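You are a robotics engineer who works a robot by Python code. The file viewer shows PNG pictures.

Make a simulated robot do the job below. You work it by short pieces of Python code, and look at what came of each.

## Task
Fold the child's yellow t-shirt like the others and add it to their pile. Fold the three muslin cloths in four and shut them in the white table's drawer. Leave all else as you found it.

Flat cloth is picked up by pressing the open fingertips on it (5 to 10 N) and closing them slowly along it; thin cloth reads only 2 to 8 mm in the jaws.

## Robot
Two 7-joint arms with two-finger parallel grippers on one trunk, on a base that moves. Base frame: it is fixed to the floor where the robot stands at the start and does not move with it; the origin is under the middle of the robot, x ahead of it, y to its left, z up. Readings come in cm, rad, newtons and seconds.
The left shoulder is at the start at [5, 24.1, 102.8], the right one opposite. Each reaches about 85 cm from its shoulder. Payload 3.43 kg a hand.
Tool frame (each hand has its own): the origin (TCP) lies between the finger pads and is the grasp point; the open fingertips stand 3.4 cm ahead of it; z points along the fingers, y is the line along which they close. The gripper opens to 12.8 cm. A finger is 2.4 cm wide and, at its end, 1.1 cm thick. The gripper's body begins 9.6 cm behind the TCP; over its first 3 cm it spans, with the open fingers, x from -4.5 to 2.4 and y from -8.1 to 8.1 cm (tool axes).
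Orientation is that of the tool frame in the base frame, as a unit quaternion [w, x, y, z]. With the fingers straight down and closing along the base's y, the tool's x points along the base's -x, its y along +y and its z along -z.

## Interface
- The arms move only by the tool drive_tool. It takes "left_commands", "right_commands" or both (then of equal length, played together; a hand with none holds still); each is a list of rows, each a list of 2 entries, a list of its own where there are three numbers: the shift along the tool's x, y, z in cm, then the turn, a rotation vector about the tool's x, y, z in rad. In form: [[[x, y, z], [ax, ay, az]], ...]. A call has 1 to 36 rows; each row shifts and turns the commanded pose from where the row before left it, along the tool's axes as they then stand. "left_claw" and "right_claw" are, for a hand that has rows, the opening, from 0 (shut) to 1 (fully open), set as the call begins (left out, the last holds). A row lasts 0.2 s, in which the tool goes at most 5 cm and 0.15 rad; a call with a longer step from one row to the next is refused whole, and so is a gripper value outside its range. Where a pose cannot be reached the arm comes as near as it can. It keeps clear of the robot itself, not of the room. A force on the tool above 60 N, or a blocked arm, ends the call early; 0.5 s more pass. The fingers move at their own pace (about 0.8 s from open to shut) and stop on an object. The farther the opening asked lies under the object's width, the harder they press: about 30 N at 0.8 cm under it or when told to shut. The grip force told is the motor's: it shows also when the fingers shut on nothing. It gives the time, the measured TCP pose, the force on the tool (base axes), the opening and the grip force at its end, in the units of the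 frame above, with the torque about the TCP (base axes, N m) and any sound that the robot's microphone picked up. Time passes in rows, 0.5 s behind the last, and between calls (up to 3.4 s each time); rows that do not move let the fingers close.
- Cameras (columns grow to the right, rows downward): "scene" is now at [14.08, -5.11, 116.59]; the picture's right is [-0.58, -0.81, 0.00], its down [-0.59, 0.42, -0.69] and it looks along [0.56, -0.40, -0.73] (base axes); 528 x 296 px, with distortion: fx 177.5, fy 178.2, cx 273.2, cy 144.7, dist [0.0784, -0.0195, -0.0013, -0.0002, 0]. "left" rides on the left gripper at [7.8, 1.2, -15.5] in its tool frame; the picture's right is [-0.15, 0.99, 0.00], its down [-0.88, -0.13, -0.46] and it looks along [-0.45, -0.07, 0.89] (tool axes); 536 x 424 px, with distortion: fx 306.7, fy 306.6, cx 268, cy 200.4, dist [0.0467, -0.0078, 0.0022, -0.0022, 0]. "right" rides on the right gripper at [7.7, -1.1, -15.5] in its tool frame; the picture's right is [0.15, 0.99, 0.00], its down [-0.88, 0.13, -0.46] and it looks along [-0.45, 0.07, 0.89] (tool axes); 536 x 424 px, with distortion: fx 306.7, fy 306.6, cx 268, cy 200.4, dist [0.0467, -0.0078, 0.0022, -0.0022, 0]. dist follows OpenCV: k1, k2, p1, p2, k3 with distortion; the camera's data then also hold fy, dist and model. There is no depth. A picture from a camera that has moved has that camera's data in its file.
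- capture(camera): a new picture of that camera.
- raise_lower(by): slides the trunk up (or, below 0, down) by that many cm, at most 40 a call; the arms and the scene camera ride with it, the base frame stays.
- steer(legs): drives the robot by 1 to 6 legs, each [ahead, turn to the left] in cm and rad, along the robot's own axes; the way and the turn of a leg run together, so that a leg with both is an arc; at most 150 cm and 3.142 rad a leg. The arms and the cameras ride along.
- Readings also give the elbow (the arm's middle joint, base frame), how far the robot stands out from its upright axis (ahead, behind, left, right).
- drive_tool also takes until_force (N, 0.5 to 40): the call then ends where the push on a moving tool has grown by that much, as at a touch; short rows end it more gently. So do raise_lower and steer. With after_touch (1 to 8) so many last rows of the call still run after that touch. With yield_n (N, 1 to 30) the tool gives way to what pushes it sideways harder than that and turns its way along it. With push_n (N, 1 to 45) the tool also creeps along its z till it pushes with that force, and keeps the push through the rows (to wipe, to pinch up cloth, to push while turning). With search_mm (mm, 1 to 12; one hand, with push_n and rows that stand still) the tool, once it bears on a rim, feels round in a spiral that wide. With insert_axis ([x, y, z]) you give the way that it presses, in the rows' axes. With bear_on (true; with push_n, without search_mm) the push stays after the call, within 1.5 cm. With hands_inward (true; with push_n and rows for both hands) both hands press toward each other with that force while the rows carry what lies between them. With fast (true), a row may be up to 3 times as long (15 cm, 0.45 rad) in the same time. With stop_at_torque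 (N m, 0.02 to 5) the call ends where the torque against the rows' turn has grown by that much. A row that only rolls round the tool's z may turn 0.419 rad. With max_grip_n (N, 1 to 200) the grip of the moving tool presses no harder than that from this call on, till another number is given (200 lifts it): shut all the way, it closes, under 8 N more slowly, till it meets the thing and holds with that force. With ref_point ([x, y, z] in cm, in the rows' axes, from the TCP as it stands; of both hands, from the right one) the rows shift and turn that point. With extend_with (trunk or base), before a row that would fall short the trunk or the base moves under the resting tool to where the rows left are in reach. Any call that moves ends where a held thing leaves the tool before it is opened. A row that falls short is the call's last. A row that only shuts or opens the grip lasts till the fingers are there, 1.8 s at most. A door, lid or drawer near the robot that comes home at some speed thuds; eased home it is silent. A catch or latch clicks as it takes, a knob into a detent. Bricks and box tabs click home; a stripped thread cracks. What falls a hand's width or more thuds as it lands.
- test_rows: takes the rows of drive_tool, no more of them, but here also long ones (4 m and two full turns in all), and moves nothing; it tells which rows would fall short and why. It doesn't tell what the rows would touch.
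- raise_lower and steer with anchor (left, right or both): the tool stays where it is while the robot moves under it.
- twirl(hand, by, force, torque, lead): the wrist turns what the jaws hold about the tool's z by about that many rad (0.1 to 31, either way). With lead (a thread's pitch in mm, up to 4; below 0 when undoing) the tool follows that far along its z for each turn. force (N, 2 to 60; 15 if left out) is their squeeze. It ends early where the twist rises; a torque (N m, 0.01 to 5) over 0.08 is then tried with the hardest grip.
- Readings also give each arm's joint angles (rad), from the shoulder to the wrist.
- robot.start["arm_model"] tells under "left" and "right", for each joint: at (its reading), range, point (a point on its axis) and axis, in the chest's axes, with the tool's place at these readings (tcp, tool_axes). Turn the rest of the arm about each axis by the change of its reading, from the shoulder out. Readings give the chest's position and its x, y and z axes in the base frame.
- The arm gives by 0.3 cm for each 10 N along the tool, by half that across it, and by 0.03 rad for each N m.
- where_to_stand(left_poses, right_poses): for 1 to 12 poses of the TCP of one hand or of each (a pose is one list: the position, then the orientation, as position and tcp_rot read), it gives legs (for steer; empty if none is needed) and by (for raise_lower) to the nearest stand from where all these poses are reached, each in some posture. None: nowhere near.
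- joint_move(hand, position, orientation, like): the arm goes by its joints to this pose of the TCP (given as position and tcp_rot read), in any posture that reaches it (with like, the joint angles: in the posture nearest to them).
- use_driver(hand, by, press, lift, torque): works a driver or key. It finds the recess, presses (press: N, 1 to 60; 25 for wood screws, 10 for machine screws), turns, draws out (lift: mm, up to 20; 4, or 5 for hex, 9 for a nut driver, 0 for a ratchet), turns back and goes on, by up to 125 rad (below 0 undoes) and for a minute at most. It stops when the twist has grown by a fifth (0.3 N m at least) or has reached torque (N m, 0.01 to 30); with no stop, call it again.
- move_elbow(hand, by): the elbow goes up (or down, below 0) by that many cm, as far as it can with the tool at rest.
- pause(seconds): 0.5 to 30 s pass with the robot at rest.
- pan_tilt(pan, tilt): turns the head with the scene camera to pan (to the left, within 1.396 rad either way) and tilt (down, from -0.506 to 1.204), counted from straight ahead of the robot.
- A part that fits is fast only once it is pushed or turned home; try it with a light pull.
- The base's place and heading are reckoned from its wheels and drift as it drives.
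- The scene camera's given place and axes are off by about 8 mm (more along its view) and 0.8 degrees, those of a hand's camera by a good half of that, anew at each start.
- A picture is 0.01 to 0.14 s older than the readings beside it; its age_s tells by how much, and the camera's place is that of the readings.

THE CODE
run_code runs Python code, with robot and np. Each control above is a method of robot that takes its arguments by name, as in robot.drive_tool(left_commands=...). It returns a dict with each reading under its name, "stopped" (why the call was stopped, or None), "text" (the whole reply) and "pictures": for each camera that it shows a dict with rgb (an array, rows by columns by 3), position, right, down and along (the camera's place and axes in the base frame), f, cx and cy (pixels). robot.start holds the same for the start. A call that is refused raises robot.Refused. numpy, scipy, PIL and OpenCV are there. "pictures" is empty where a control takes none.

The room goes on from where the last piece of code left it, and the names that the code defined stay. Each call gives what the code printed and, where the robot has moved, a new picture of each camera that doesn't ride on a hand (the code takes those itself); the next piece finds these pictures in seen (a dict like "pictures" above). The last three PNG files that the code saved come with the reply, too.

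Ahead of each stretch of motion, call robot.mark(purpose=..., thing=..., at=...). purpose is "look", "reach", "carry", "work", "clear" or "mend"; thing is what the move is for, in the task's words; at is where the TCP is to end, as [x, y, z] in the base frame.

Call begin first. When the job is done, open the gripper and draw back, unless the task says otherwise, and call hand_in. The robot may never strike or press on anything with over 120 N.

Request:
begin()

```text
The code runs in /workdir/runs/start0.
time_s: 0.0
left_position: [44.02, -0.92, 86.18]
left_tcp_rot: [0.0, 0.0, 1.0, 0.0]
left_contact_force: [0.0, 0.0, 0.0]
left_wrist_torque: [0.0, 0.0, 0.0]
left_width: 12.8
left_grasp_force: 0.2
left_joint angles: [1.662, 0.18, -1.463, 1.524, -1.485, 1.698, -1.787]
left_elbow: [35.7, 27.7, 105.8]
right_position: [29.35, -41.47, 85.02]
right_tcp_rot: [0.0, 0.001, 1.0, 0.001]
right_contact_force: [0.0, 0.0, 0.0]
right_wrist_torque: [0.0, 0.0, 0.0]
right_width: 12.8
right_grasp_force: 0.0
right_joint angles: [-0.848, 1.435, 1.121, 2.229, 1.667, -1.836, 0.559]
right_elbow: [3.8, -55.1, 100.5]
trunk travel left (down, up): [-19.9, 20.2]
robot x, y, heading: [-0.12, -0.14, -0.0]
stands out: [48.0, 28.0, 33.0, 61.0]
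chest position: [0.0, 0.0, 102.78]
chest axes: [[1.0, 0.0, 0.0], [0.0, 1.0, 0.0], [0.0, 0.0, 1.0]]
head pan, tilt: [-0.625, 0.812]
at 0 s; pictures: scene
```

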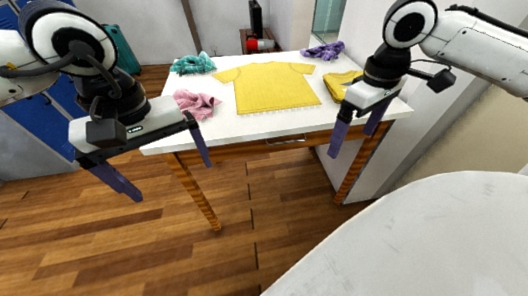

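```python
from PIL import Image
import cv2, json
print(robot.start.keys())
print(json.dumps(robot.start['arm_model'],default=str)[:3000])
def save(p,name,s=2):
    im=Image.fromarray(p['rgb']); im=im.resize((im.width*s,im.height*s),Image.LANCZOS); im.save(name)
P={}
for c in ['scene','left','right']:
    r=robot.capture(camera=c)
    P[c]=r['pictures'][c]
    print({k:v for k,v in P[c].items() if k!='rgb'})
    save(P[c],c+'.png',3 if c=='scene' else 2)
```

```text
dict_keys(['stopped', 'text', 'time_s', 'left_position', 'left_tcp_rot', 'left_contact_force', 'left_wrist_torque', 'left_width', 'left_grasp_force', 'left_joint angles', 'left_elbow', 'right_position', 'right_tcp_rot', 'right_contact_force', 'right_wrist_torque', 'right_width', 'right_grasp_force', 'right_joint angles', 'right_elbow', 'trunk travel left (down, up)', 'robot x, y, heading', 'stands out', 'chest position', 'chest axes', 'head pan, tilt', 'pictures', 'arm_model'])
{"left": {"at": [1.66173, 0.17994, -1.46311, 1.52437, -1.48615, 1.69786, -1.78634], "range": [[-1.15192, 2.96706], [-0.40143, 2.56563], [-2.56563, 2.56563], [0.03491, 2.51327], [-2.86234, 2.86234], [-2.00713, 2.00713], [-3.00197, 3.00197]], "point": [[5.0, 17.67, 0.0], [5.0, 24.11, 0.0], [14.11, 25.78, 0.83], [35.71, 27.71, 3.02], [39.69, 18.85, 4.41], [44.03, -0.91, 7.0], [44.03, -0.91, 1.5]], "axis": [[0.0, -1.0, 0.0], [-0.0908, 0.0, 0.9959], [-0.9798, -0.1789, -0.0894], [0.1095, -0.1057, -0.9884], [-0.2126, 0.9688, -0.1272], [0.9768, 0.2143, -0.0003], [0.0002, 0.0005, 1.0]], "slides": [false, false, false, false, false, false, false], "tcp": [44.02, -0.92, -16.6], "tool_axes": [[-1.0, -0.0004, 0.0002], [-0.0004, 1.0, -0.0005], [-0.0002, -0.0005, -1.0]]}, "right": {"at": [-0.8484, 1.43518, 1.12102, 2.22844, 1.66661, -1.83678, 0.55851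], "range": [[-1.15192, 2.96706], [-0.40143, 2.56563], [-2.56563, 2.56563], [0.03491, 2.51327], [-2.86234, 2.86234], [-2.00713, 2.00713], [-3.00197, 3.00197]], "point": [[5.0, -17.68, 0.0], [5.0, -24.12, 0.0], [4.06, -33.33, -0.83], [3.77, -55.07, -2.24], [12.65, -51.9, 0.47], [29.36, -41.51, 5.84], [29.36, -41.5, 0.34]], "axis": [[0.0, -1.0, 0.0], [-0.6611, 0.0, 0.7503], [-0.1014, -0.9908, -0.0893], [-0.2722, -0.0588, 0.9605], [0.8193, 0.5093, 0.2633], [0.5283, -0.849, -0.0019], [-0.0005, 0.0019, -1.0]], "slides": [false, false, false, false, false, false, false], "tcp": [29.35, -41.47, -17.76], "tool_axes": [[-1.0, 0.0018, 0.0005], [0.0018, 1.0, 0.0019], [-0.0005, 0.0019, -1.0]]}}
{'position': array([ 14.08,  -5.11, 116.59]), 'right': array([-0.5846, -0.8113,  0.    ]), 'down': array([-0.5883,  0.4239, -0.6886]), 'along': array([ 0.5587, -0.4026, -0.7251]), 'f': 177.5, 'cx': 273.2, 'cy': 144.7, 'fy': 178.2, 'dist': array([ 0.0784, -0.0195, -0.0013, -0.0002,  0.    ]), 'model': 'radial', 'age_s': 0.043}
{'position': array([ 36.3 ,   0.23, 101.74]), 'right': array([ 0.1461,  0.9893, -0.0013]), 'down': array([ 0.881 , -0.1295,  0.455 ]), 'along': array([ 0.4501, -0.0675, -0.8905]), 'f': 306.7, 'cx': 268.0, 'cy': 200.4, 'fy': 306.6, 'dist': array([ 0.0467, -0.0078,  0.0022, -0.0022,  0.    ]), 'model': 'radial', 'age_s': 0.037}
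{'position': array([ 21.61, -42.55, 100.54]), 'right': array([-0.1445,  0.9895,  0.0015]), 'down': array([0.8814, 0.1281, 0.4547]), 'along': array([ 0.4498,  0.067 , -0.8906]), 'f': 306.7, 'cx': 268.0, 'cy': 200.4, 'fy': 306.6, 'dist': array([ 0.0467, -0.0078,  0.0022, -0.0022,  0.    ]), 'model': 'radial', 'age_s': 0.018}
at 0 s; pictures: scene.png, left.png, right.png
```

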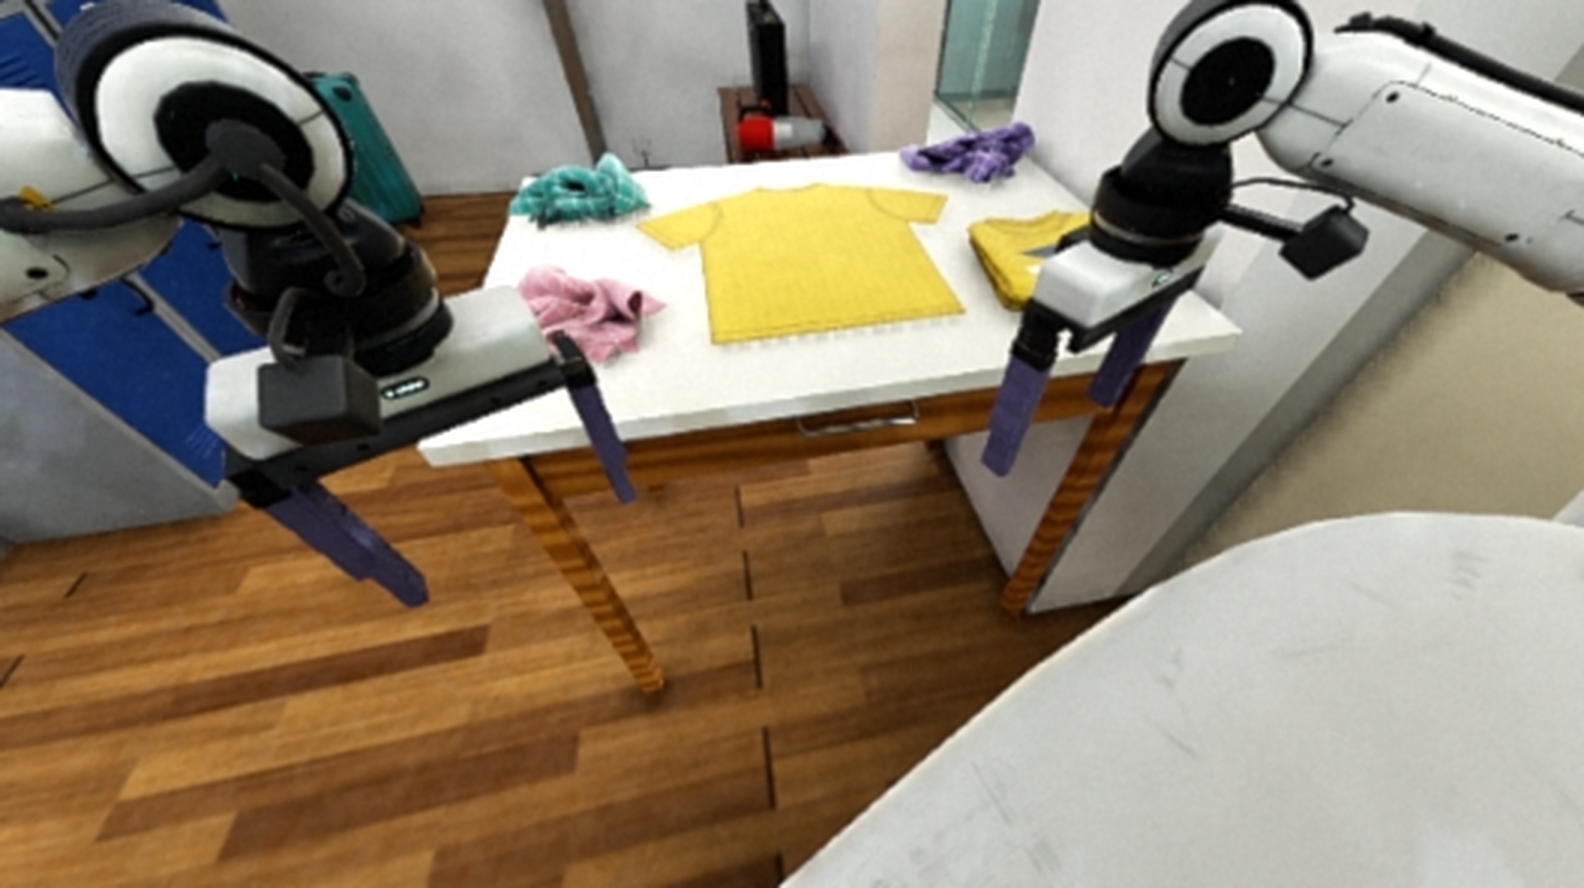

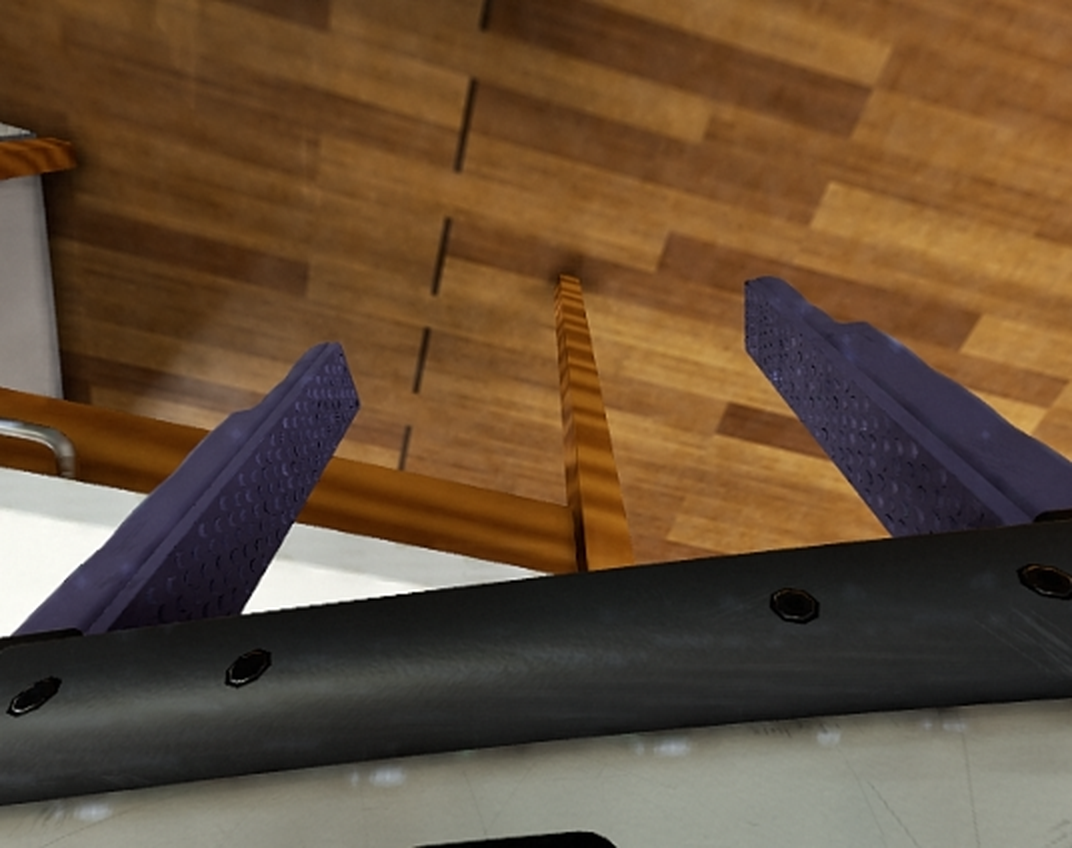

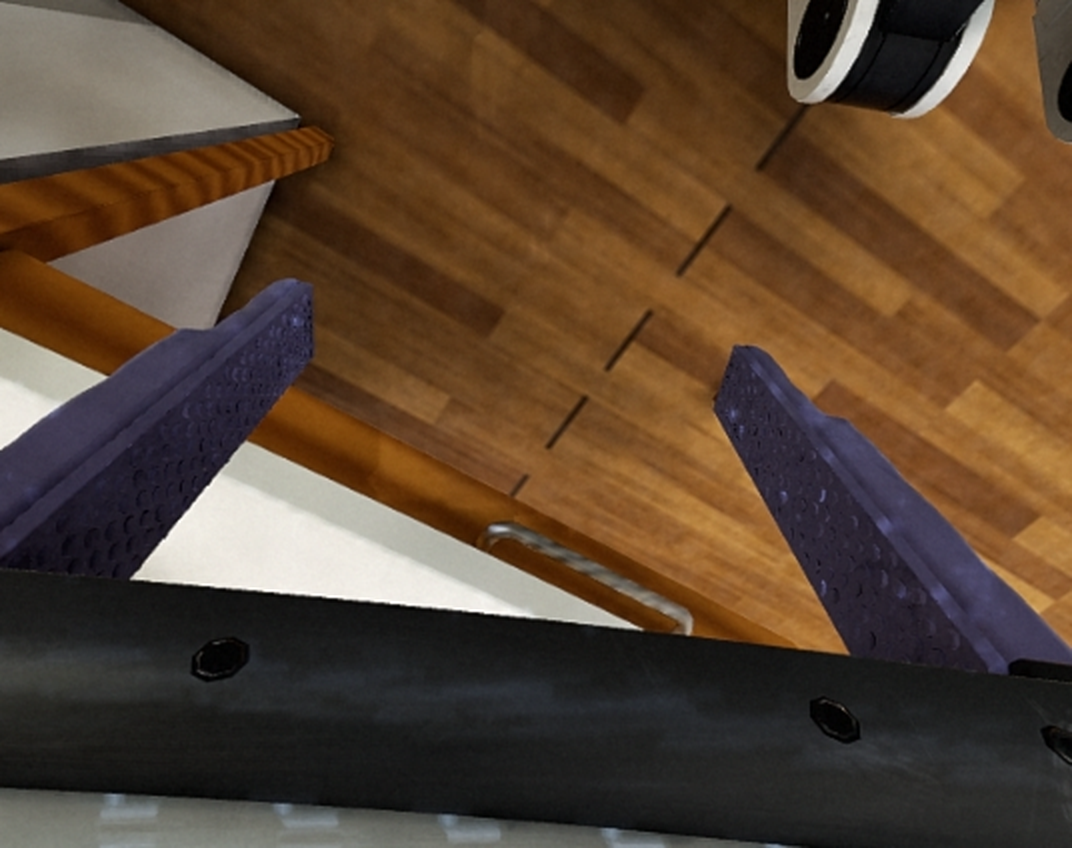

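```python
from scipy.spatial.transform import Rotation as Rot
np.set_printoptions(precision=2,suppress=True,linewidth=150)
def Kof(p): return np.array([[p['f'],0,p['cx']],[0,p.get('fy',p['f']),p['cy']],[0,0,1.]])
def Rof(p): return np.array([p['right'],p['down'],p['along']]).T
def ray(p,u,v,s=1):
    u=(u+.5)/s-.5; v=(v+.5)/s-.5
    n=cv2.undistortPointsIter(np.array([[[u,v]]],float),Kof(p),np.array(p['dist']),None,None,(3,50,1e-9))[0,0]
    d=Rof(p)@np.array([n[0],n[1],1.]); return np.array(p['position'],float),d/np.linalg.norm(d)
def onz(p,u,v,z,s=1):
    o,d=ray(p,u,v,s); return o+d*(z-o[2])/d[2]
def proj(p,X,s=1):
    X=np.atleast_2d(np.array(X,float)); c=(X-p['position'])@Rof(p)
    uv=cv2.projectPoints(c,np.zeros(3),np.zeros(3),Kof(p),np.array(p['dist']))[0][:,0]
    return (uv+.5)*s-.5
def tri(*rs):
    A=np.zeros((3,3));b=np.zeros(3)
    for o,d in rs:
        M=np.eye(3)-np.outer(d,d);A+=M;b+=M@o
    X=np.linalg.solve(A,b)
    return X,[round(float(np.linalg.norm(np.cross(X-o,d))),2) for o,d in rs]
S=P['scene'];L=P['left'];Rr=P['right']
print('footL',onz(S,652,692,0,3),onz(L,568,276,0,2))
print('footR',onz(S,1012,615,0,3),onz(Rr,330,143,0,2))
print('handleL',tri(ray(S,805,432,3),ray(L,62,435,2),ray(Rr,685,610,2)))
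print('handleR',tri(ray(S,914,420,3),ray(Rr,495,528,2)))
for z in (68,70,72,74,76):
    print(z,[onz(S,u,v,z,3)[:2] for u,v in [(418,443),(1241,330),(524,178),(1028,142)]],'|',onz(L,150,495,z,2)[:2],onz(L,540,575,z,2)[:2],onz(Rr,20,338,z,2)[:2],onz(Rr,600,620,z,2)[:2])
```

```text
footL [65.52  0.25  0.  ] [65.02  1.24  0.  ]
footR [ 33.28 -72.26   0.  ] [ 33.75 -71.84   0.  ]
handleL (array([ 50.02, -28.75,  71.35]), [0.35, 0.22, 0.15])
handleR (array([ 45.23, -41.51,  70.67]), [0.31, 0.31])
68 [array([78.59,  7.8 ]), array([ 32.51, -94.68]), array([151.24, -24.62]), array([ 102.03, -131.47])] | [ 56.46 -28.36] [67.24 -4.12] [ 38.2  -68.66] [ 54.91 -32.99]
70 [array([75.93,  7.27]), array([ 31.75, -90.99]), array([145.59, -23.82]), array([  98.41, -126.26])] | [ 55.27 -26.67] [65.41 -3.86] [ 37.18 -67.05] [ 52.87 -33.58]
72 [array([73.28,  6.74]), array([ 30.99, -87.31]), array([139.95, -23.02]), array([  94.79, -121.06])] | [ 54.07 -24.97] [63.58 -3.6 ] [ 36.16 -65.45] [ 50.82 -34.17]
74 [array([70.62,  6.21]), array([ 30.23, -83.62]), array([134.3 , -22.21]), array([  91.17, -115.86])] | [ 52.88 -23.28] [61.74 -3.34] [ 35.14 -63.85] [ 48.77 -34.75]
76 [array([67.97,  5.68]), array([ 29.47, -79.93]), array([128.66, -21.41]), array([  87.55, -110.66])] | [ 51.68 -21.58] [59.91 -3.09] [ 34.12 -62.24] [ 46.73 -35.34]
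at 0 s; pictures: none, as the robot has not moved
```

```python
TH=-0.423; O=np.array([48.7,-37.1,0]); ZT=76.
def setT():
    global RT
    RT=Rot.from_euler('z',TH).as_matrix()
setT()
def T2B(p): return O+np.array(p,float)@RT.T
def B2T(p): return (np.array(p,float)-O)@RT
def top(p,name=None,xr=(-10,75),yr=(-55,55),z=None,k=12,grid=5,ret=False):
    z=ZT if z is None else z
    xs=np.arange(xr[1],xr[0],-1/k); ys=np.arange(yr[1],yr[0],-1/k)
    Y,X=np.meshgrid(ys,xs)
    W=T2B(np.stack([X.ravel(),Y.ravel(),np.full(X.size,z)],1))
    c=(W-p['position'])@Rof(p)
    zz=np.maximum(c[:,2],1e-3); x=c[:,0]/zz;y=c[:,1]/zz;r2=x*x+y*y
    k1,k2,p1,p2,k3=p['dist']
    rad=1+k1*r2+k2*r2*r2
    u=(x*rad+2*p1*x*y+p2*(r2+2*x*x))*p['f']+p['cx']; v=(y*rad+p1*(r2+2*y*y)+2*p2*x*y)*p.get('fy',p['f'])+p['cy']
    bad=(c[:,2]<1)|(r2>3.5); u[bad]=-50
    im=cv2.remap(p['rgb'],u.reshape(X.shape).astype(np.float32),v.reshape(X.shape).astype(np.float32),cv2.INTER_CUBIC)
    if ret: return im
    im=np.ascontiguousarray(im); ov=im.copy()
    if grid:
        for gx in range(int(np.ceil(xr[0]/grid))*grid,int(xr[1])+1,grid):
            r=int(round((xr[1]-gx)*k)); cv2.line(ov,(0,r),(im.shape[1],r),(0,0,255),1)
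        for gy in range(int(np.ceil(yr[0]/grid))*grid,int(yr[1])+1,grid):
            q=int(round((yr[1]-gy)*k)); cv2.line(ov,(q,0),(q,im.shape[0]),(0,0,255),1)
        im=cv2.addWeighted(ov,.25,im,.75,0)
        for gx in range(int(np.ceil(xr[0]/grid))*grid,int(xr[1])+1,grid):
            cv2.putText(im,str(gx),(2,int((xr[1]-gx)*k)+4),0,.45,(255,0,0),1)
        for gy in range(int(np.ceil(yr[0]/grid))*grid,int(yr[1])+1,grid):
            cv2.putText(im,str(gy),(int((yr[1]-gy)*k)-10,12),0,.45,(255,0,0),1)
    Image.fromarray(im).save(name)
top(S,'top.png')
print(B2T([0,0,0]),B2T([65.3,.7,0]),B2T([33.5,-72,0]),B2T([50.02,-28.75,71.35]),B2T([45.23,-41.51,70.67]))
for uv in [(1030,612),(1130,595),(940,445),(1180,570)]: print(uv,B2T(onz(S,*uv,0,3)))
Image.fromarray(S['rgb'][30:130,160:420]).resize((1560,600),Image.LANCZOS).save('crop.png')
```

```text
[-59.64  13.84   0.  ] [-0.38 41.28  0.  ] [  0.47 -38.06   0.  ] [-2.22  8.16 71.35] [-1.35 -5.45 70.67]
(1030, 612) [  0.28 -42.67   0.  ]
(1130, 595) [ -0.07 -66.84  -0.  ]
(940, 445) [ 52.78 -40.97   0.  ]
(1180, 570) [  3.55 -81.92  -0.  ]
at 0 s; pictures: top.png, crop.png
```

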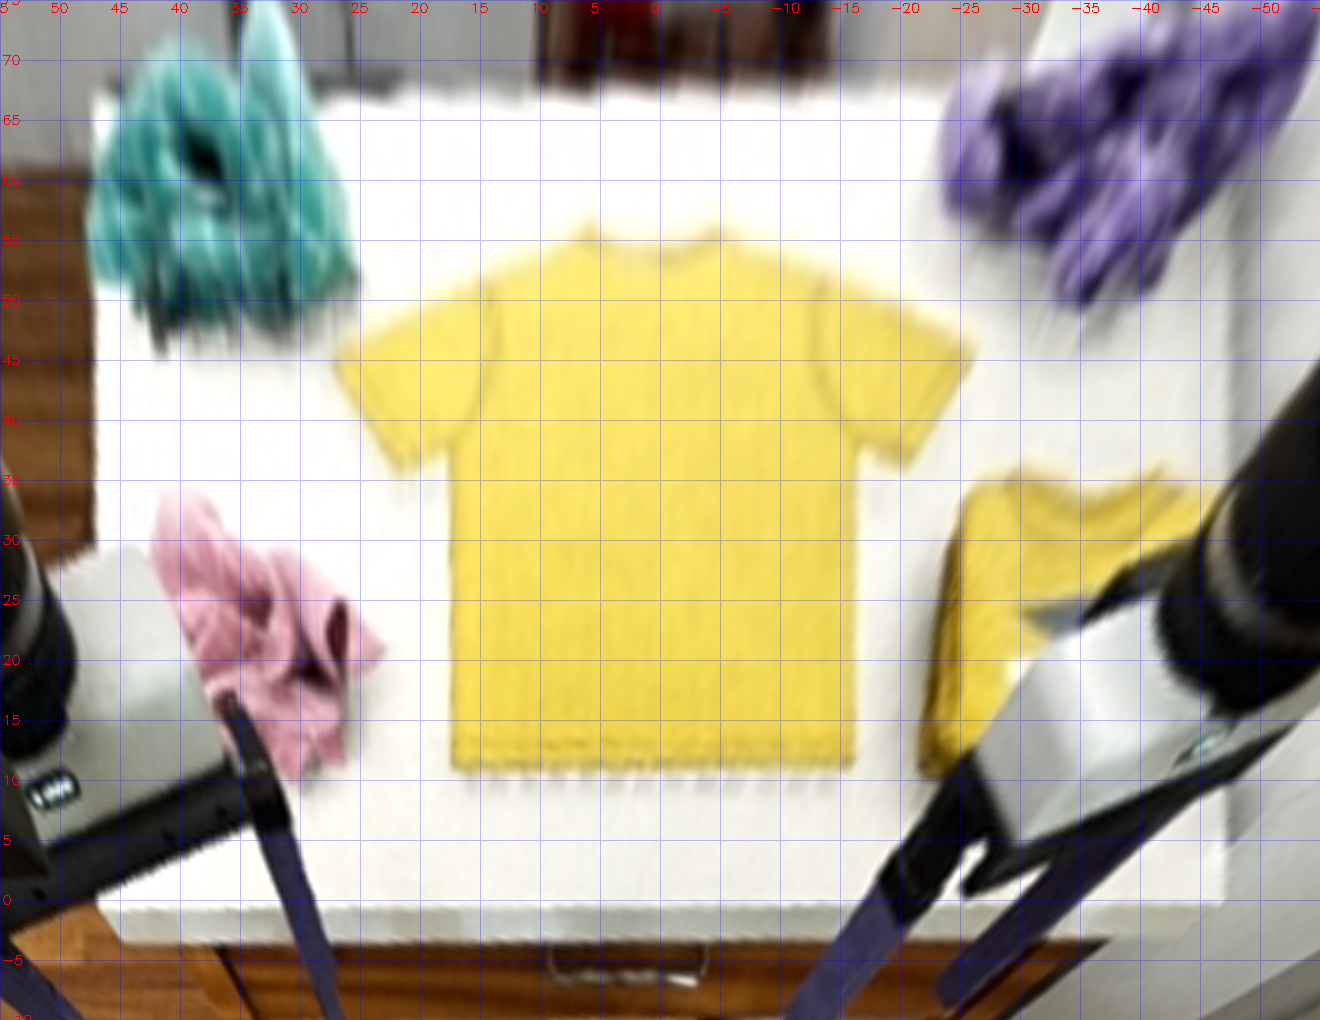

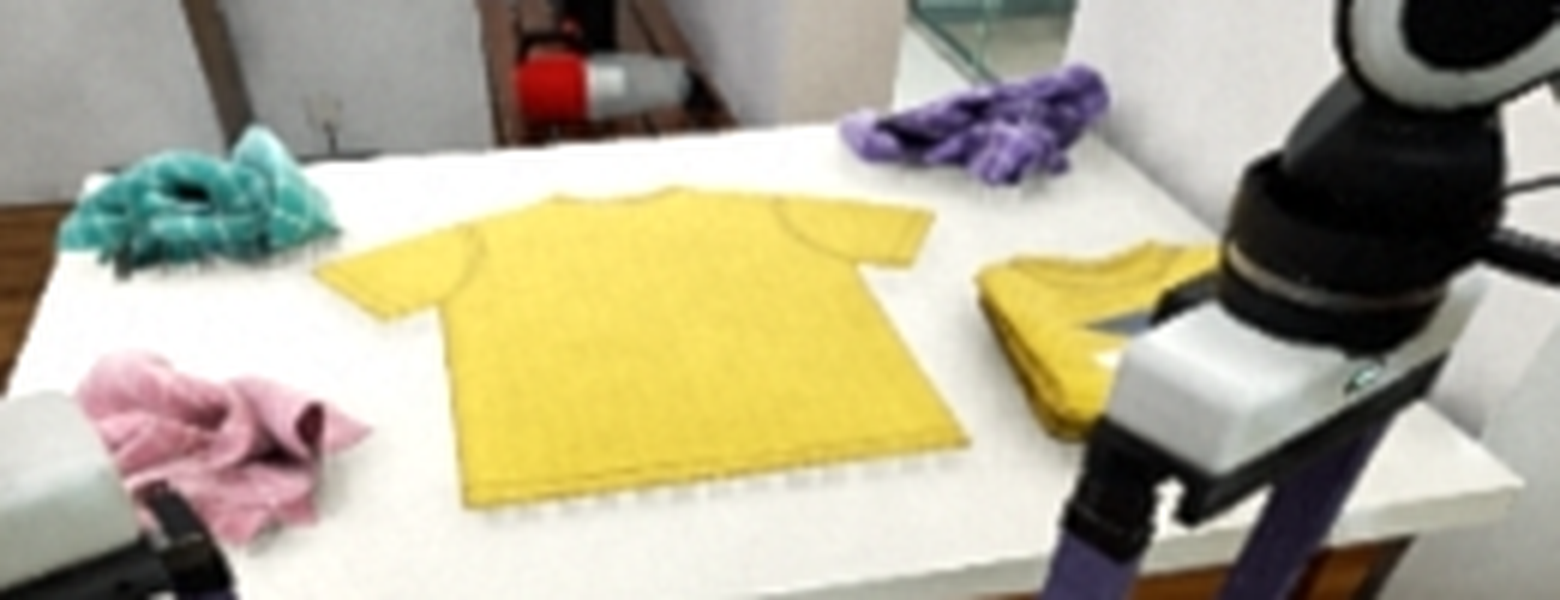

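```python
for z in (76,77,78,79,80,81):
    print(z,[B2T(onz(S,u,v,z,3))[:2] for u,v in [(418,443),(1241,330),(524,178)]],'|top',[B2T(onz(p,u,v,z,2))[:2] for p,u,v in [(L,5,509),(L,380,590),(Rr,10,383),(Rr,520,612)]],'|low',[B2T(onz(p,u,v,z-2.3,2))[:2] for p,u,v in [(L,150,495),(L,540,575),(Rr,20,338),(Rr,600,620)]])
Image.fromarray(L['rgb'][200:330,0:320]).resize((1280,520),Image.LANCZOS).save('c1.png')
Image.fromarray(Rr['rgb'][140:340,0:360]).resize((1440,800),Image.LANCZOS).save('c2.png')
```

```text
76 [array([ 0.01, 46.92]), array([  0.05, -46.95]), array([66.47, 47.13])] |top [array([-0.97,  8.67]), array([-0.34, 27.39]), array([ -0.61, -28.79]), array([-0.68, -3.19])] |low [array([-1.6 , 14.16]), array([-1.7 , 36.21]), array([ -1.15, -30.11]), array([-0.65,  2.38])]
77 [array([-1.09, 46.13]), array([ -1.05, -45.42]), array([63.73, 46.34])] |top [array([-1.96,  9.46]), array([-1.36, 27.45]), array([ -1.5 , -28.27]), array([-1.57, -3.72])] |low [array([-2.49, 14.69]), array([-2.59, 35.95]), array([ -1.94, -29.59]), array([-1.46,  1.69])]
78 [array([-2.19, 45.34]), array([ -2.15, -43.9 ]), array([60.99, 45.54])] |top [array([-2.96, 10.25]), array([-2.38, 27.51]), array([ -2.39, -27.75]), array([-2.46, -4.24])] |low [array([-3.39, 15.22]), array([-3.48, 35.69]), array([ -2.74, -29.07]), array([-2.28,  1.  ])]
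79 [array([-3.3 , 44.56]), array([ -3.26, -42.37]), array([58.25, 44.75])] |top [array([-3.96, 11.04]), array([-3.4 , 27.58]), array([ -3.28, -27.24]), array([-3.34, -4.77])] |low [array([-4.28, 15.74]), array([-4.37, 35.44]), array([ -3.53, -28.55]), array([-3.09,  0.31])]
80 [array([-4.4 , 43.77]), array([ -4.36, -40.85]), array([55.51, 43.96])] |top [array([-4.96, 11.82]), array([-4.42, 27.64]), array([ -4.18, -26.72]), array([-4.23, -5.29])] |low [array([-5.17, 16.27]), array([-5.26, 35.18]), array([ -4.33, -28.02]), array([-3.9 , -0.38])]
81 [array([-5.5 , 42.98]), array([ -5.46, -39.32]), array([52.77, 43.17])] |top [array([-5.95, 12.61]), array([-5.45, 27.7 ]), array([ -5.07, -26.2 ]), array([-5.12, -5.82])] |low [array([-6.06, 16.8 ]), array([-6.14, 34.92]), array([ -5.12, -27.5 ]), array([-4.72, -1.06])]
at 0 s; pictures: c1.png, c2.png
```

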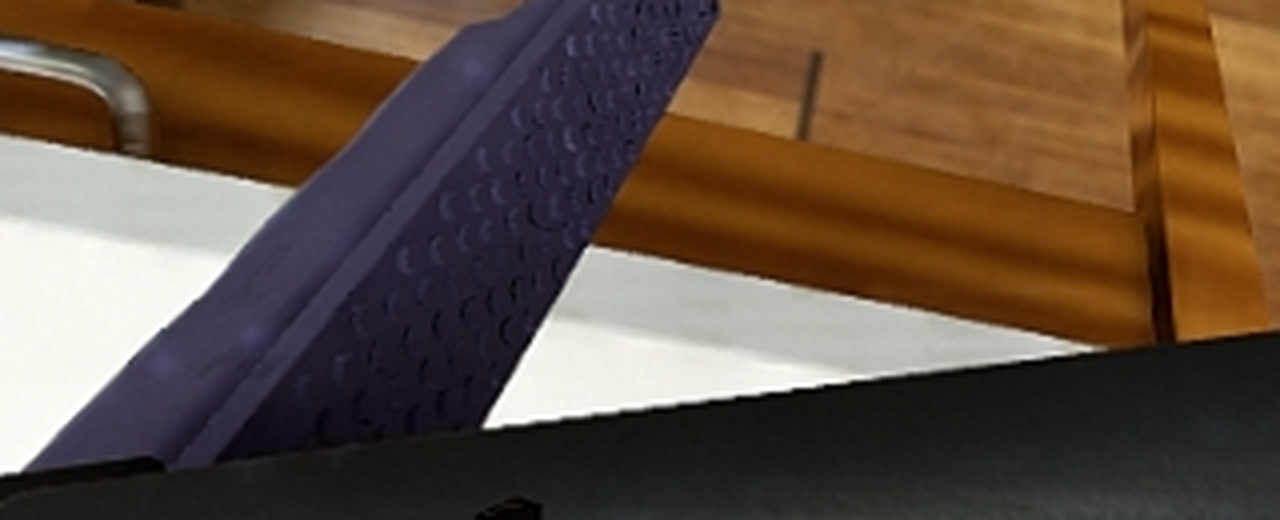

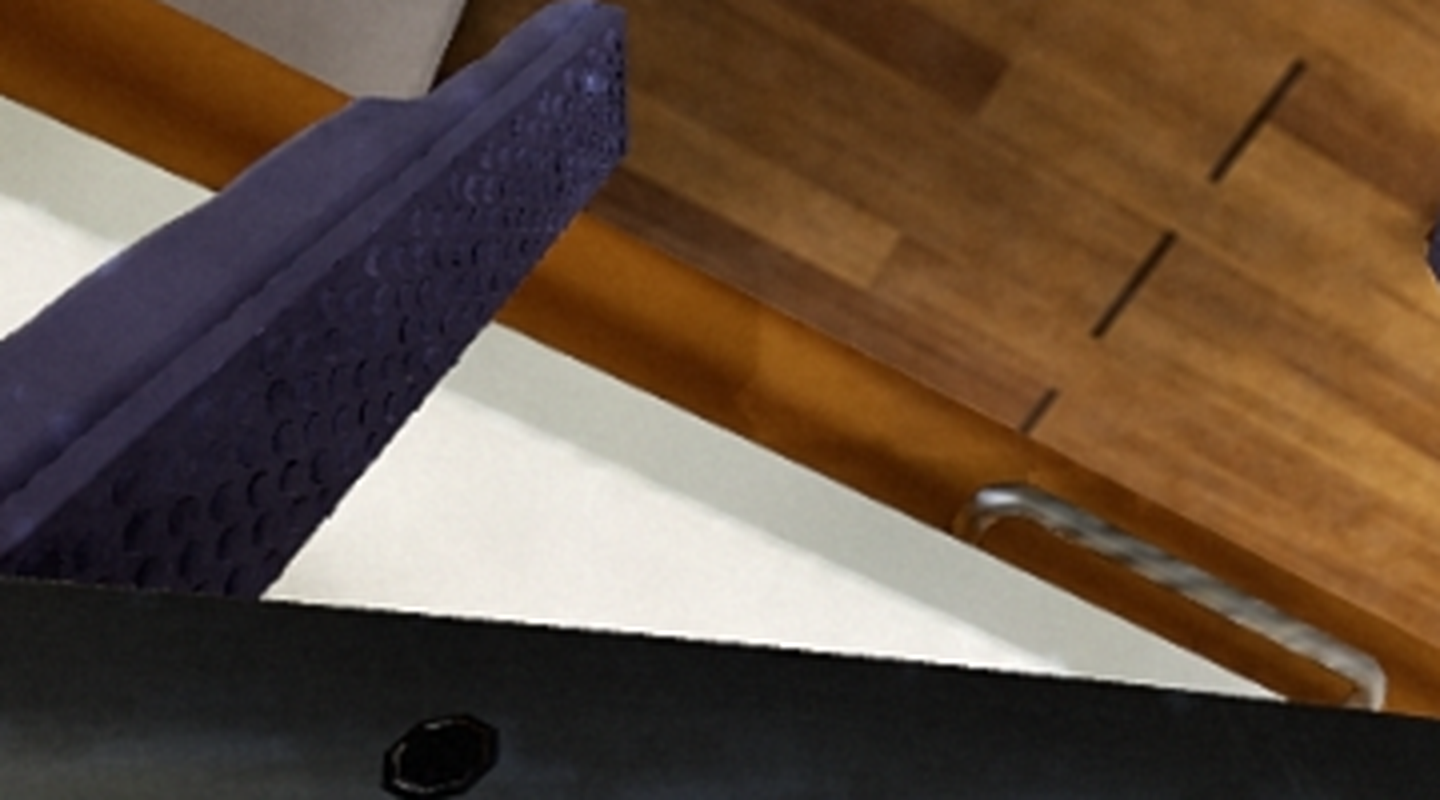

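```python
from scipy.spatial.transform import Slerp
from scipy.optimize import least_squares
ZT=78.
last=robot.start
def q2R(q): return Rot.from_quat([q[1],q[2],q[3],q[0]])
def R2q(R): q=R.as_quat(); return [q[3],q[0],q[1],q[2]]
RD=q2R([0,0,1,0])
def ori(yaw=0,fx=0,fy=0):
    # yaw about vertical (deg), then lean so that the fingers point fx deg toward +X and fy deg toward +Y
    return Rot.from_rotvec(np.radians([fy,-fx,0]))*Rot.from_euler('z',yaw,degrees=True)*RD
TIP=3.4
def upd(r):
    global last
    if 'left_position' in r: last=r
    return r
def cur(h,r=None):
    r=r or last
    R=Rot.from_euler('z',-TH)*q2R(r[h+'_tcp_rot']); p=B2T(r[h+'_position'])+R.apply([0,0,TIP]); p[2]-=ZT
    return p,R
def toB(p,R):
    p=np.array(p,float)+[0,0,ZT]
    return T2B(p-R.apply([0,0,TIP])),Rot.from_euler('z',TH)*R
def show(r=None):
    r=r or last
    print('t',r['time_s'],'stopped:',r['stopped'])
    for h in ('left','right'):
        p,R=cur(h,r)
        print(' ',h,'tip',p,'z',R.apply([0,0,1]),'x',R.apply([1,0,0]),'w',r[h+'_width'],'g',r[h+'_grasp_force'],'F',np.array(r[h+'_contact_force'])@RT,'elb',B2T(r[h+'_elbow']),'q',np.array(r[h+'_joint angles']))
def robT(r=None):
    r=r or last; x,y,a=r['robot x, y, heading']; return B2T([x,y,0])[:2],a-TH,r['chest position'][2]
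AM=robot.start['arm_model']
def fk(h,q):
    m=AM[h]; R=np.eye(3); t=np.zeros(3); pts=[]
    for i in range(7):
        a=np.array(m['axis'][i]);a=a/np.linalg.norm(a); p=np.array(m['point'][i]); pts.append(R@p+t)
        Ri=Rot.from_rotvec(a*(q[i]-m['at'][i])).as_matrix()
        t=t+R@(p-Ri@p); R=R@Ri
    return R@np.array(m['tcp'])+t,R@np.array(m['tool_axes']).T,pts
for h in AM:
    _,_,pts=fk(h,AM[h]['at']); print(h,np.linalg.norm(pts[3]-pts[1]),np.linalg.norm(pts[5]-pts[3]))
print(robot.start['text'][:1500])
def pose7(p,R):
    a,b=toB(p,R); return [*map(float,a),*map(float,R2q(b))]
r=robot.where_to_stand(left_poses=[pose7([48,8,0],ori(0,15)),pose7([41,24,0],ori()),pose7([41,-5,0],ori()),pose7([9,-14,0],ori())],right_poses=[pose7([48,-6,0],ori(0,15)),pose7([41,-22,0],ori()),pose7([41,7,0],ori()),pose7([9,16,0],ori())])
print(r['text'])
```

```text
left 31.067418624662075 30.06937312283048
right 31.05532160516133 30.066727457440393
time_s: 0.0
left_position: [44.02, -0.92, 86.18]
left_tcp_rot: [0.0, 0.0, 1.0, 0.0]
left_contact_force: [0.0, 0.0, 0.0]
left_wrist_torque: [0.0, 0.0, 0.0]
left_width: 12.8
left_grasp_force: 0.2
left_joint angles: [1.662, 0.18, -1.463, 1.524, -1.485, 1.698, -1.787]
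left_elbow: [35.7, 27.7, 105.8]
right_position: [29.35, -41.47, 85.02]
right_tcp_rot: [0.0, 0.001, 1.0, 0.001]
right_contact_force: [0.0, 0.0, 0.0]
right_wrist_torque: [0.0, 0.0, 0.0]
right_width: 12.8
right_grasp_force: 0.0
right_joint angles: [-0.848, 1.435, 1.121, 2.229, 1.667, -1.836, 0.559]
right_elbow: [3.8, -55.1, 100.5]
trunk travel left (down, up): [-19.9, 20.2]
robot x, y, heading: [-0.12, -0.14, -0.0]
stands out: [48.0, 28.0, 33.0, 61.0]
chest position: [0.0, 0.0, 102.78]
chest axes: [[1.0, 0.0, 0.0], [0.0, 1.0, 0.0], [0.0, 0.0, 1.0]]
head pan, tilt: [-0.625, 0.812]
legs: None
by: None
at 0 s; pictures: scene
```

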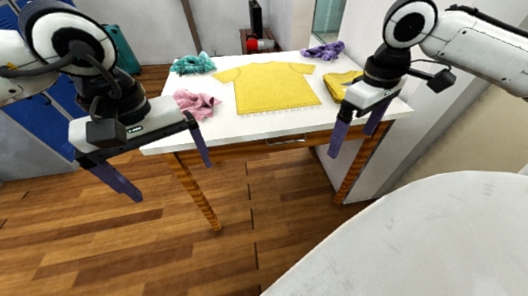

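```python
def plan(start,wps,vs=4.0,vr=0.12):
    # returns function of s and per-segment cost
    pts=[start]+list(wps); c=[]
    for (p0,R0),(p1,R1) in zip(pts[:-1],pts[1:]):
        a=np.array(p0,float)-R0.apply([0,0,TIP]); b=np.array(p1,float)-R1.apply([0,0,TIP])
        c.append(max(np.linalg.norm(b-a)/vs,(R0.inv()*R1).magnitude()/vr,1e-3))
    return pts,np.array(c)
def lerp(A,B,t):
    return (np.array(A[0],float)*(1-t)+np.array(B[0],float)*t, A[1]*Rot.from_rotvec((A[1].inv()*B[1]).as_rotvec()*t))
def torows(start,poses):
    rows=[];p0,R0=start;a=np.array(p0,float)-R0.apply([0,0,TIP])
    for p,R in poses:
        b=np.array(p,float)-R.apply([0,0,TIP])
        rows.append([[float(x) for x in R0.inv().apply(b-a)],[float(x) for x in (R0.inv()*R).as_rotvec()]]); a=b;R0=R
    return rows
def sample(left=None,right=None,vs=4.0,vr=0.12,starts=None):
    W={h:w for h,w in (('left',left),('right',right)) if w}
    st={h:(starts or {}).get(h) or cur(h) for h in W}
    PL={h:plan(st[h],W[h],vs,vr) for h in W}
    if len(W)==2 and len(left)==len(right):
        c=np.maximum(PL['left'][1],PL['right'][1]); PL={h:(PL[h][0],c) for h in W}
    n=int(np.ceil(max(PL[h][1].sum() for h in W)-1e-6)); n=max(n,1)
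    out={}
    for h in W:
        pts,c=PL[h]; cs=np.r_[0,np.cumsum(c)]; out[h]=[]
        for i in range(1,n+1):
            s=cs[-1]*i/n; j=min(np.searchsorted(cs,s,'left')-1,len(c)-1); j=max(j,0)
            out[h].append(lerp(pts[j],pts[j+1],min(1,(s-cs[j])/c[j])))
    return st,out
def test(left=None,right=None,vs=4.0,vr=0.12):
    st,out=sample(left,right,vs,vr)
    n=len(next(iter(out.values())))
    if n>36: st,out=sample(left,right,vs*n/35,vr*n/35)
    r=robot.test_rows(**{h+'_commands':torows(st[h],out[h]) for h in out}); print(n,'rows:',r['text'][:900]); return r
def go(left=None,right=None,lc=None,rc=None,vs=4.0,vr=0.12,quiet=False,starts=None,**kw):
    st,out=sample(left,right,vs,vr,starts)
    rows={h:torows(st[h],out[h]) for h in out}; n=len(next(iter(rows.values())))
    for i in range(0,n,36):
        a={h+'_commands':rows[h][i:i+36] for h in rows}
        if lc is not None: a['left_claw']=lc/12.8
        if rc is not None: a['right_claw']=rc/12.8
        r=upd(robot.drive_tool(**a,**kw))
        if r['stopped']: break
    if not quiet or r['stopped']: show(r)
    extra=[l for l in r['text'].split('\n') if not l.startswith(('left_','right_','time_s','trunk','robot x','stands','chest','head'))]
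    if extra: print('  ',extra)
    return r
def mark(purpose,thing,p,R=None):
    a,_=toB(p,R if R is not None else ori()); robot.mark(purpose=purpose,thing=thing,at=[float(x) for x in a])
def cap(c,name=None,s=2):
    p=robot.capture(camera=c)['pictures'][c]
    if name: save(p,name,s)
    return p
def fromrobot(p,R):  # start robot frame -> table frame
    q=B2T([p[0],p[1],0]); q[2]=p[2]; return q,Rot.from_euler('z',-TH)*R
mark('reach','yellow t-shirt',[4,-20,22])
r=upd(robot.raise_lower(by=10)); show()
lw=[fromrobot([29,28,22],ori(0,10))]; rw=[fromrobot([29,-25,22],ori(0,10))]
test(lw,rw)
go(lw,rw)
print(last['stands out'],robT())
```

```text
t 1.8 stopped: None
  left tip [-19.09  31.07  14.71] z [ 0.  0. -1.] x [-0.91 -0.41  0.  ] w 12.8 g 0.1 F [-0.04  0.09 -0.8 ] elb [-38.46  53.75 115.8 ] q [ 1.65  0.18 -1.46  1.52 -1.49  1.7  -1.78]
  right tip [-15.87 -11.93  13.55] z [-0.  0. -1.] x [-0.91 -0.41  0.  ] w 12.8 g 0.0 F [-0.05 -1.34  0.9 ] elb [-33.64 -34.89 110.5 ] q [-0.81  1.43  1.08  2.23  1.66 -1.84  0.56]
9 rows: every row is in reach
t 4.0 stopped: None
  left tip [-44.74  51.14  22.02] z [ 0.16  0.07 -0.98] x [-0.9  -0.4  -0.18] w 12.8 g 0.1 F [ 0.14  0.17 -1.  ] elb [-69.45  68.53 115.6 ] q [ 1.8   1.34 -1.15  2.47 -1.18  1.85 -1.96]
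  right tip [-22.95   2.92  22.07] z [ 0.16  0.07 -0.98] x [-0.9  -0.4  -0.18] w 12.8 g 0.0 F [-0.14 -0.17  0.  ] elb [-25.92 -28.67 122.01] q [-0.69  1.92  1.3   2.48  2.02 -1.63  1.24]
   ["left joints allow a turn about the tool's z of: [1.047, -4.887]", "right joints allow a turn about the tool's z of: [1.745, -4.189]"]
[31.0, 28.0, 60.0, 59.0] (array([-59.69,  13.66]), 0.423, 112.78)
at 4 s; pictures: scene
```

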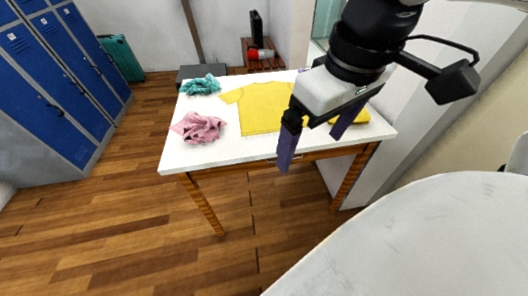

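```python
S1=seen['scene']
print([B2T(onz(S1,u,v,0)) for u,v in [(84,177),(133,92),(45,185)]])
mark('reach','yellow t-shirt',[6,-20,22])
r=upd(robot.steer(legs=[[0,-0.887],[38.0,0.464]])); show(); print(robT(),last['stands out'])
r=upd(robot.pan_tilt(pan=0,tilt=1.0))
S2=cap('scene','scene.png',3); print({k:v for k,v in S2.items() if k!='rgb'},B2T(S2['position']))
L2=cap('left','left.png'); R2=cap('right','right.png')
```

```text
[array([ 68.36, 145.76,   0.  ]), array([200.24, 149.09,   0.  ]), array([ 66.2 , 169.86,   0.  ])]
t 8.9 stopped: None
  left tip [ 6.01 34.46 22.05] z [ 0.17  0.   -0.98] x [-0.98 -0.02 -0.17] w 12.8 g 0.0 F [-0.43  0.47  0.7 ] elb [ -9.78  59.97 115.6 ] q [ 1.8   1.33 -1.15  2.47 -1.18  1.85 -1.95]
  right tip [  7.01 -18.49  22.05] z [ 0.18  0.   -0.98] x [-0.98 -0.02 -0.18] w 12.8 g 0.1 F [-0.47 -0.43  0.4 ] elb [ -8.15 -46.44 122.  ] q [-0.69  1.92  1.29  2.48  2.02 -1.63  1.24]
(array([-22.49,   6.21]), 0.01899999999999996, 112.78) [31.0, 28.0, 60.0, 59.0]
{'position': array([ 44.1 , -28.22, 125.05]), 'right': array([-0.39, -0.92,  0.  ]), 'down': array([-0.77,  0.33, -0.54]), 'along': array([ 0.5 , -0.21, -0.84]), 'f': 177.5, 'cx': 273.2, 'cy': 144.7, 'fy': 178.2, 'dist': array([ 0.08, -0.02, -0.  , -0.  ,  0.  ]), 'model': 'radial', 'age_s': 0.038} [ -7.84   6.21 125.05]
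at 10 s; pictures: scene, scene.png, left.png, right.png
```

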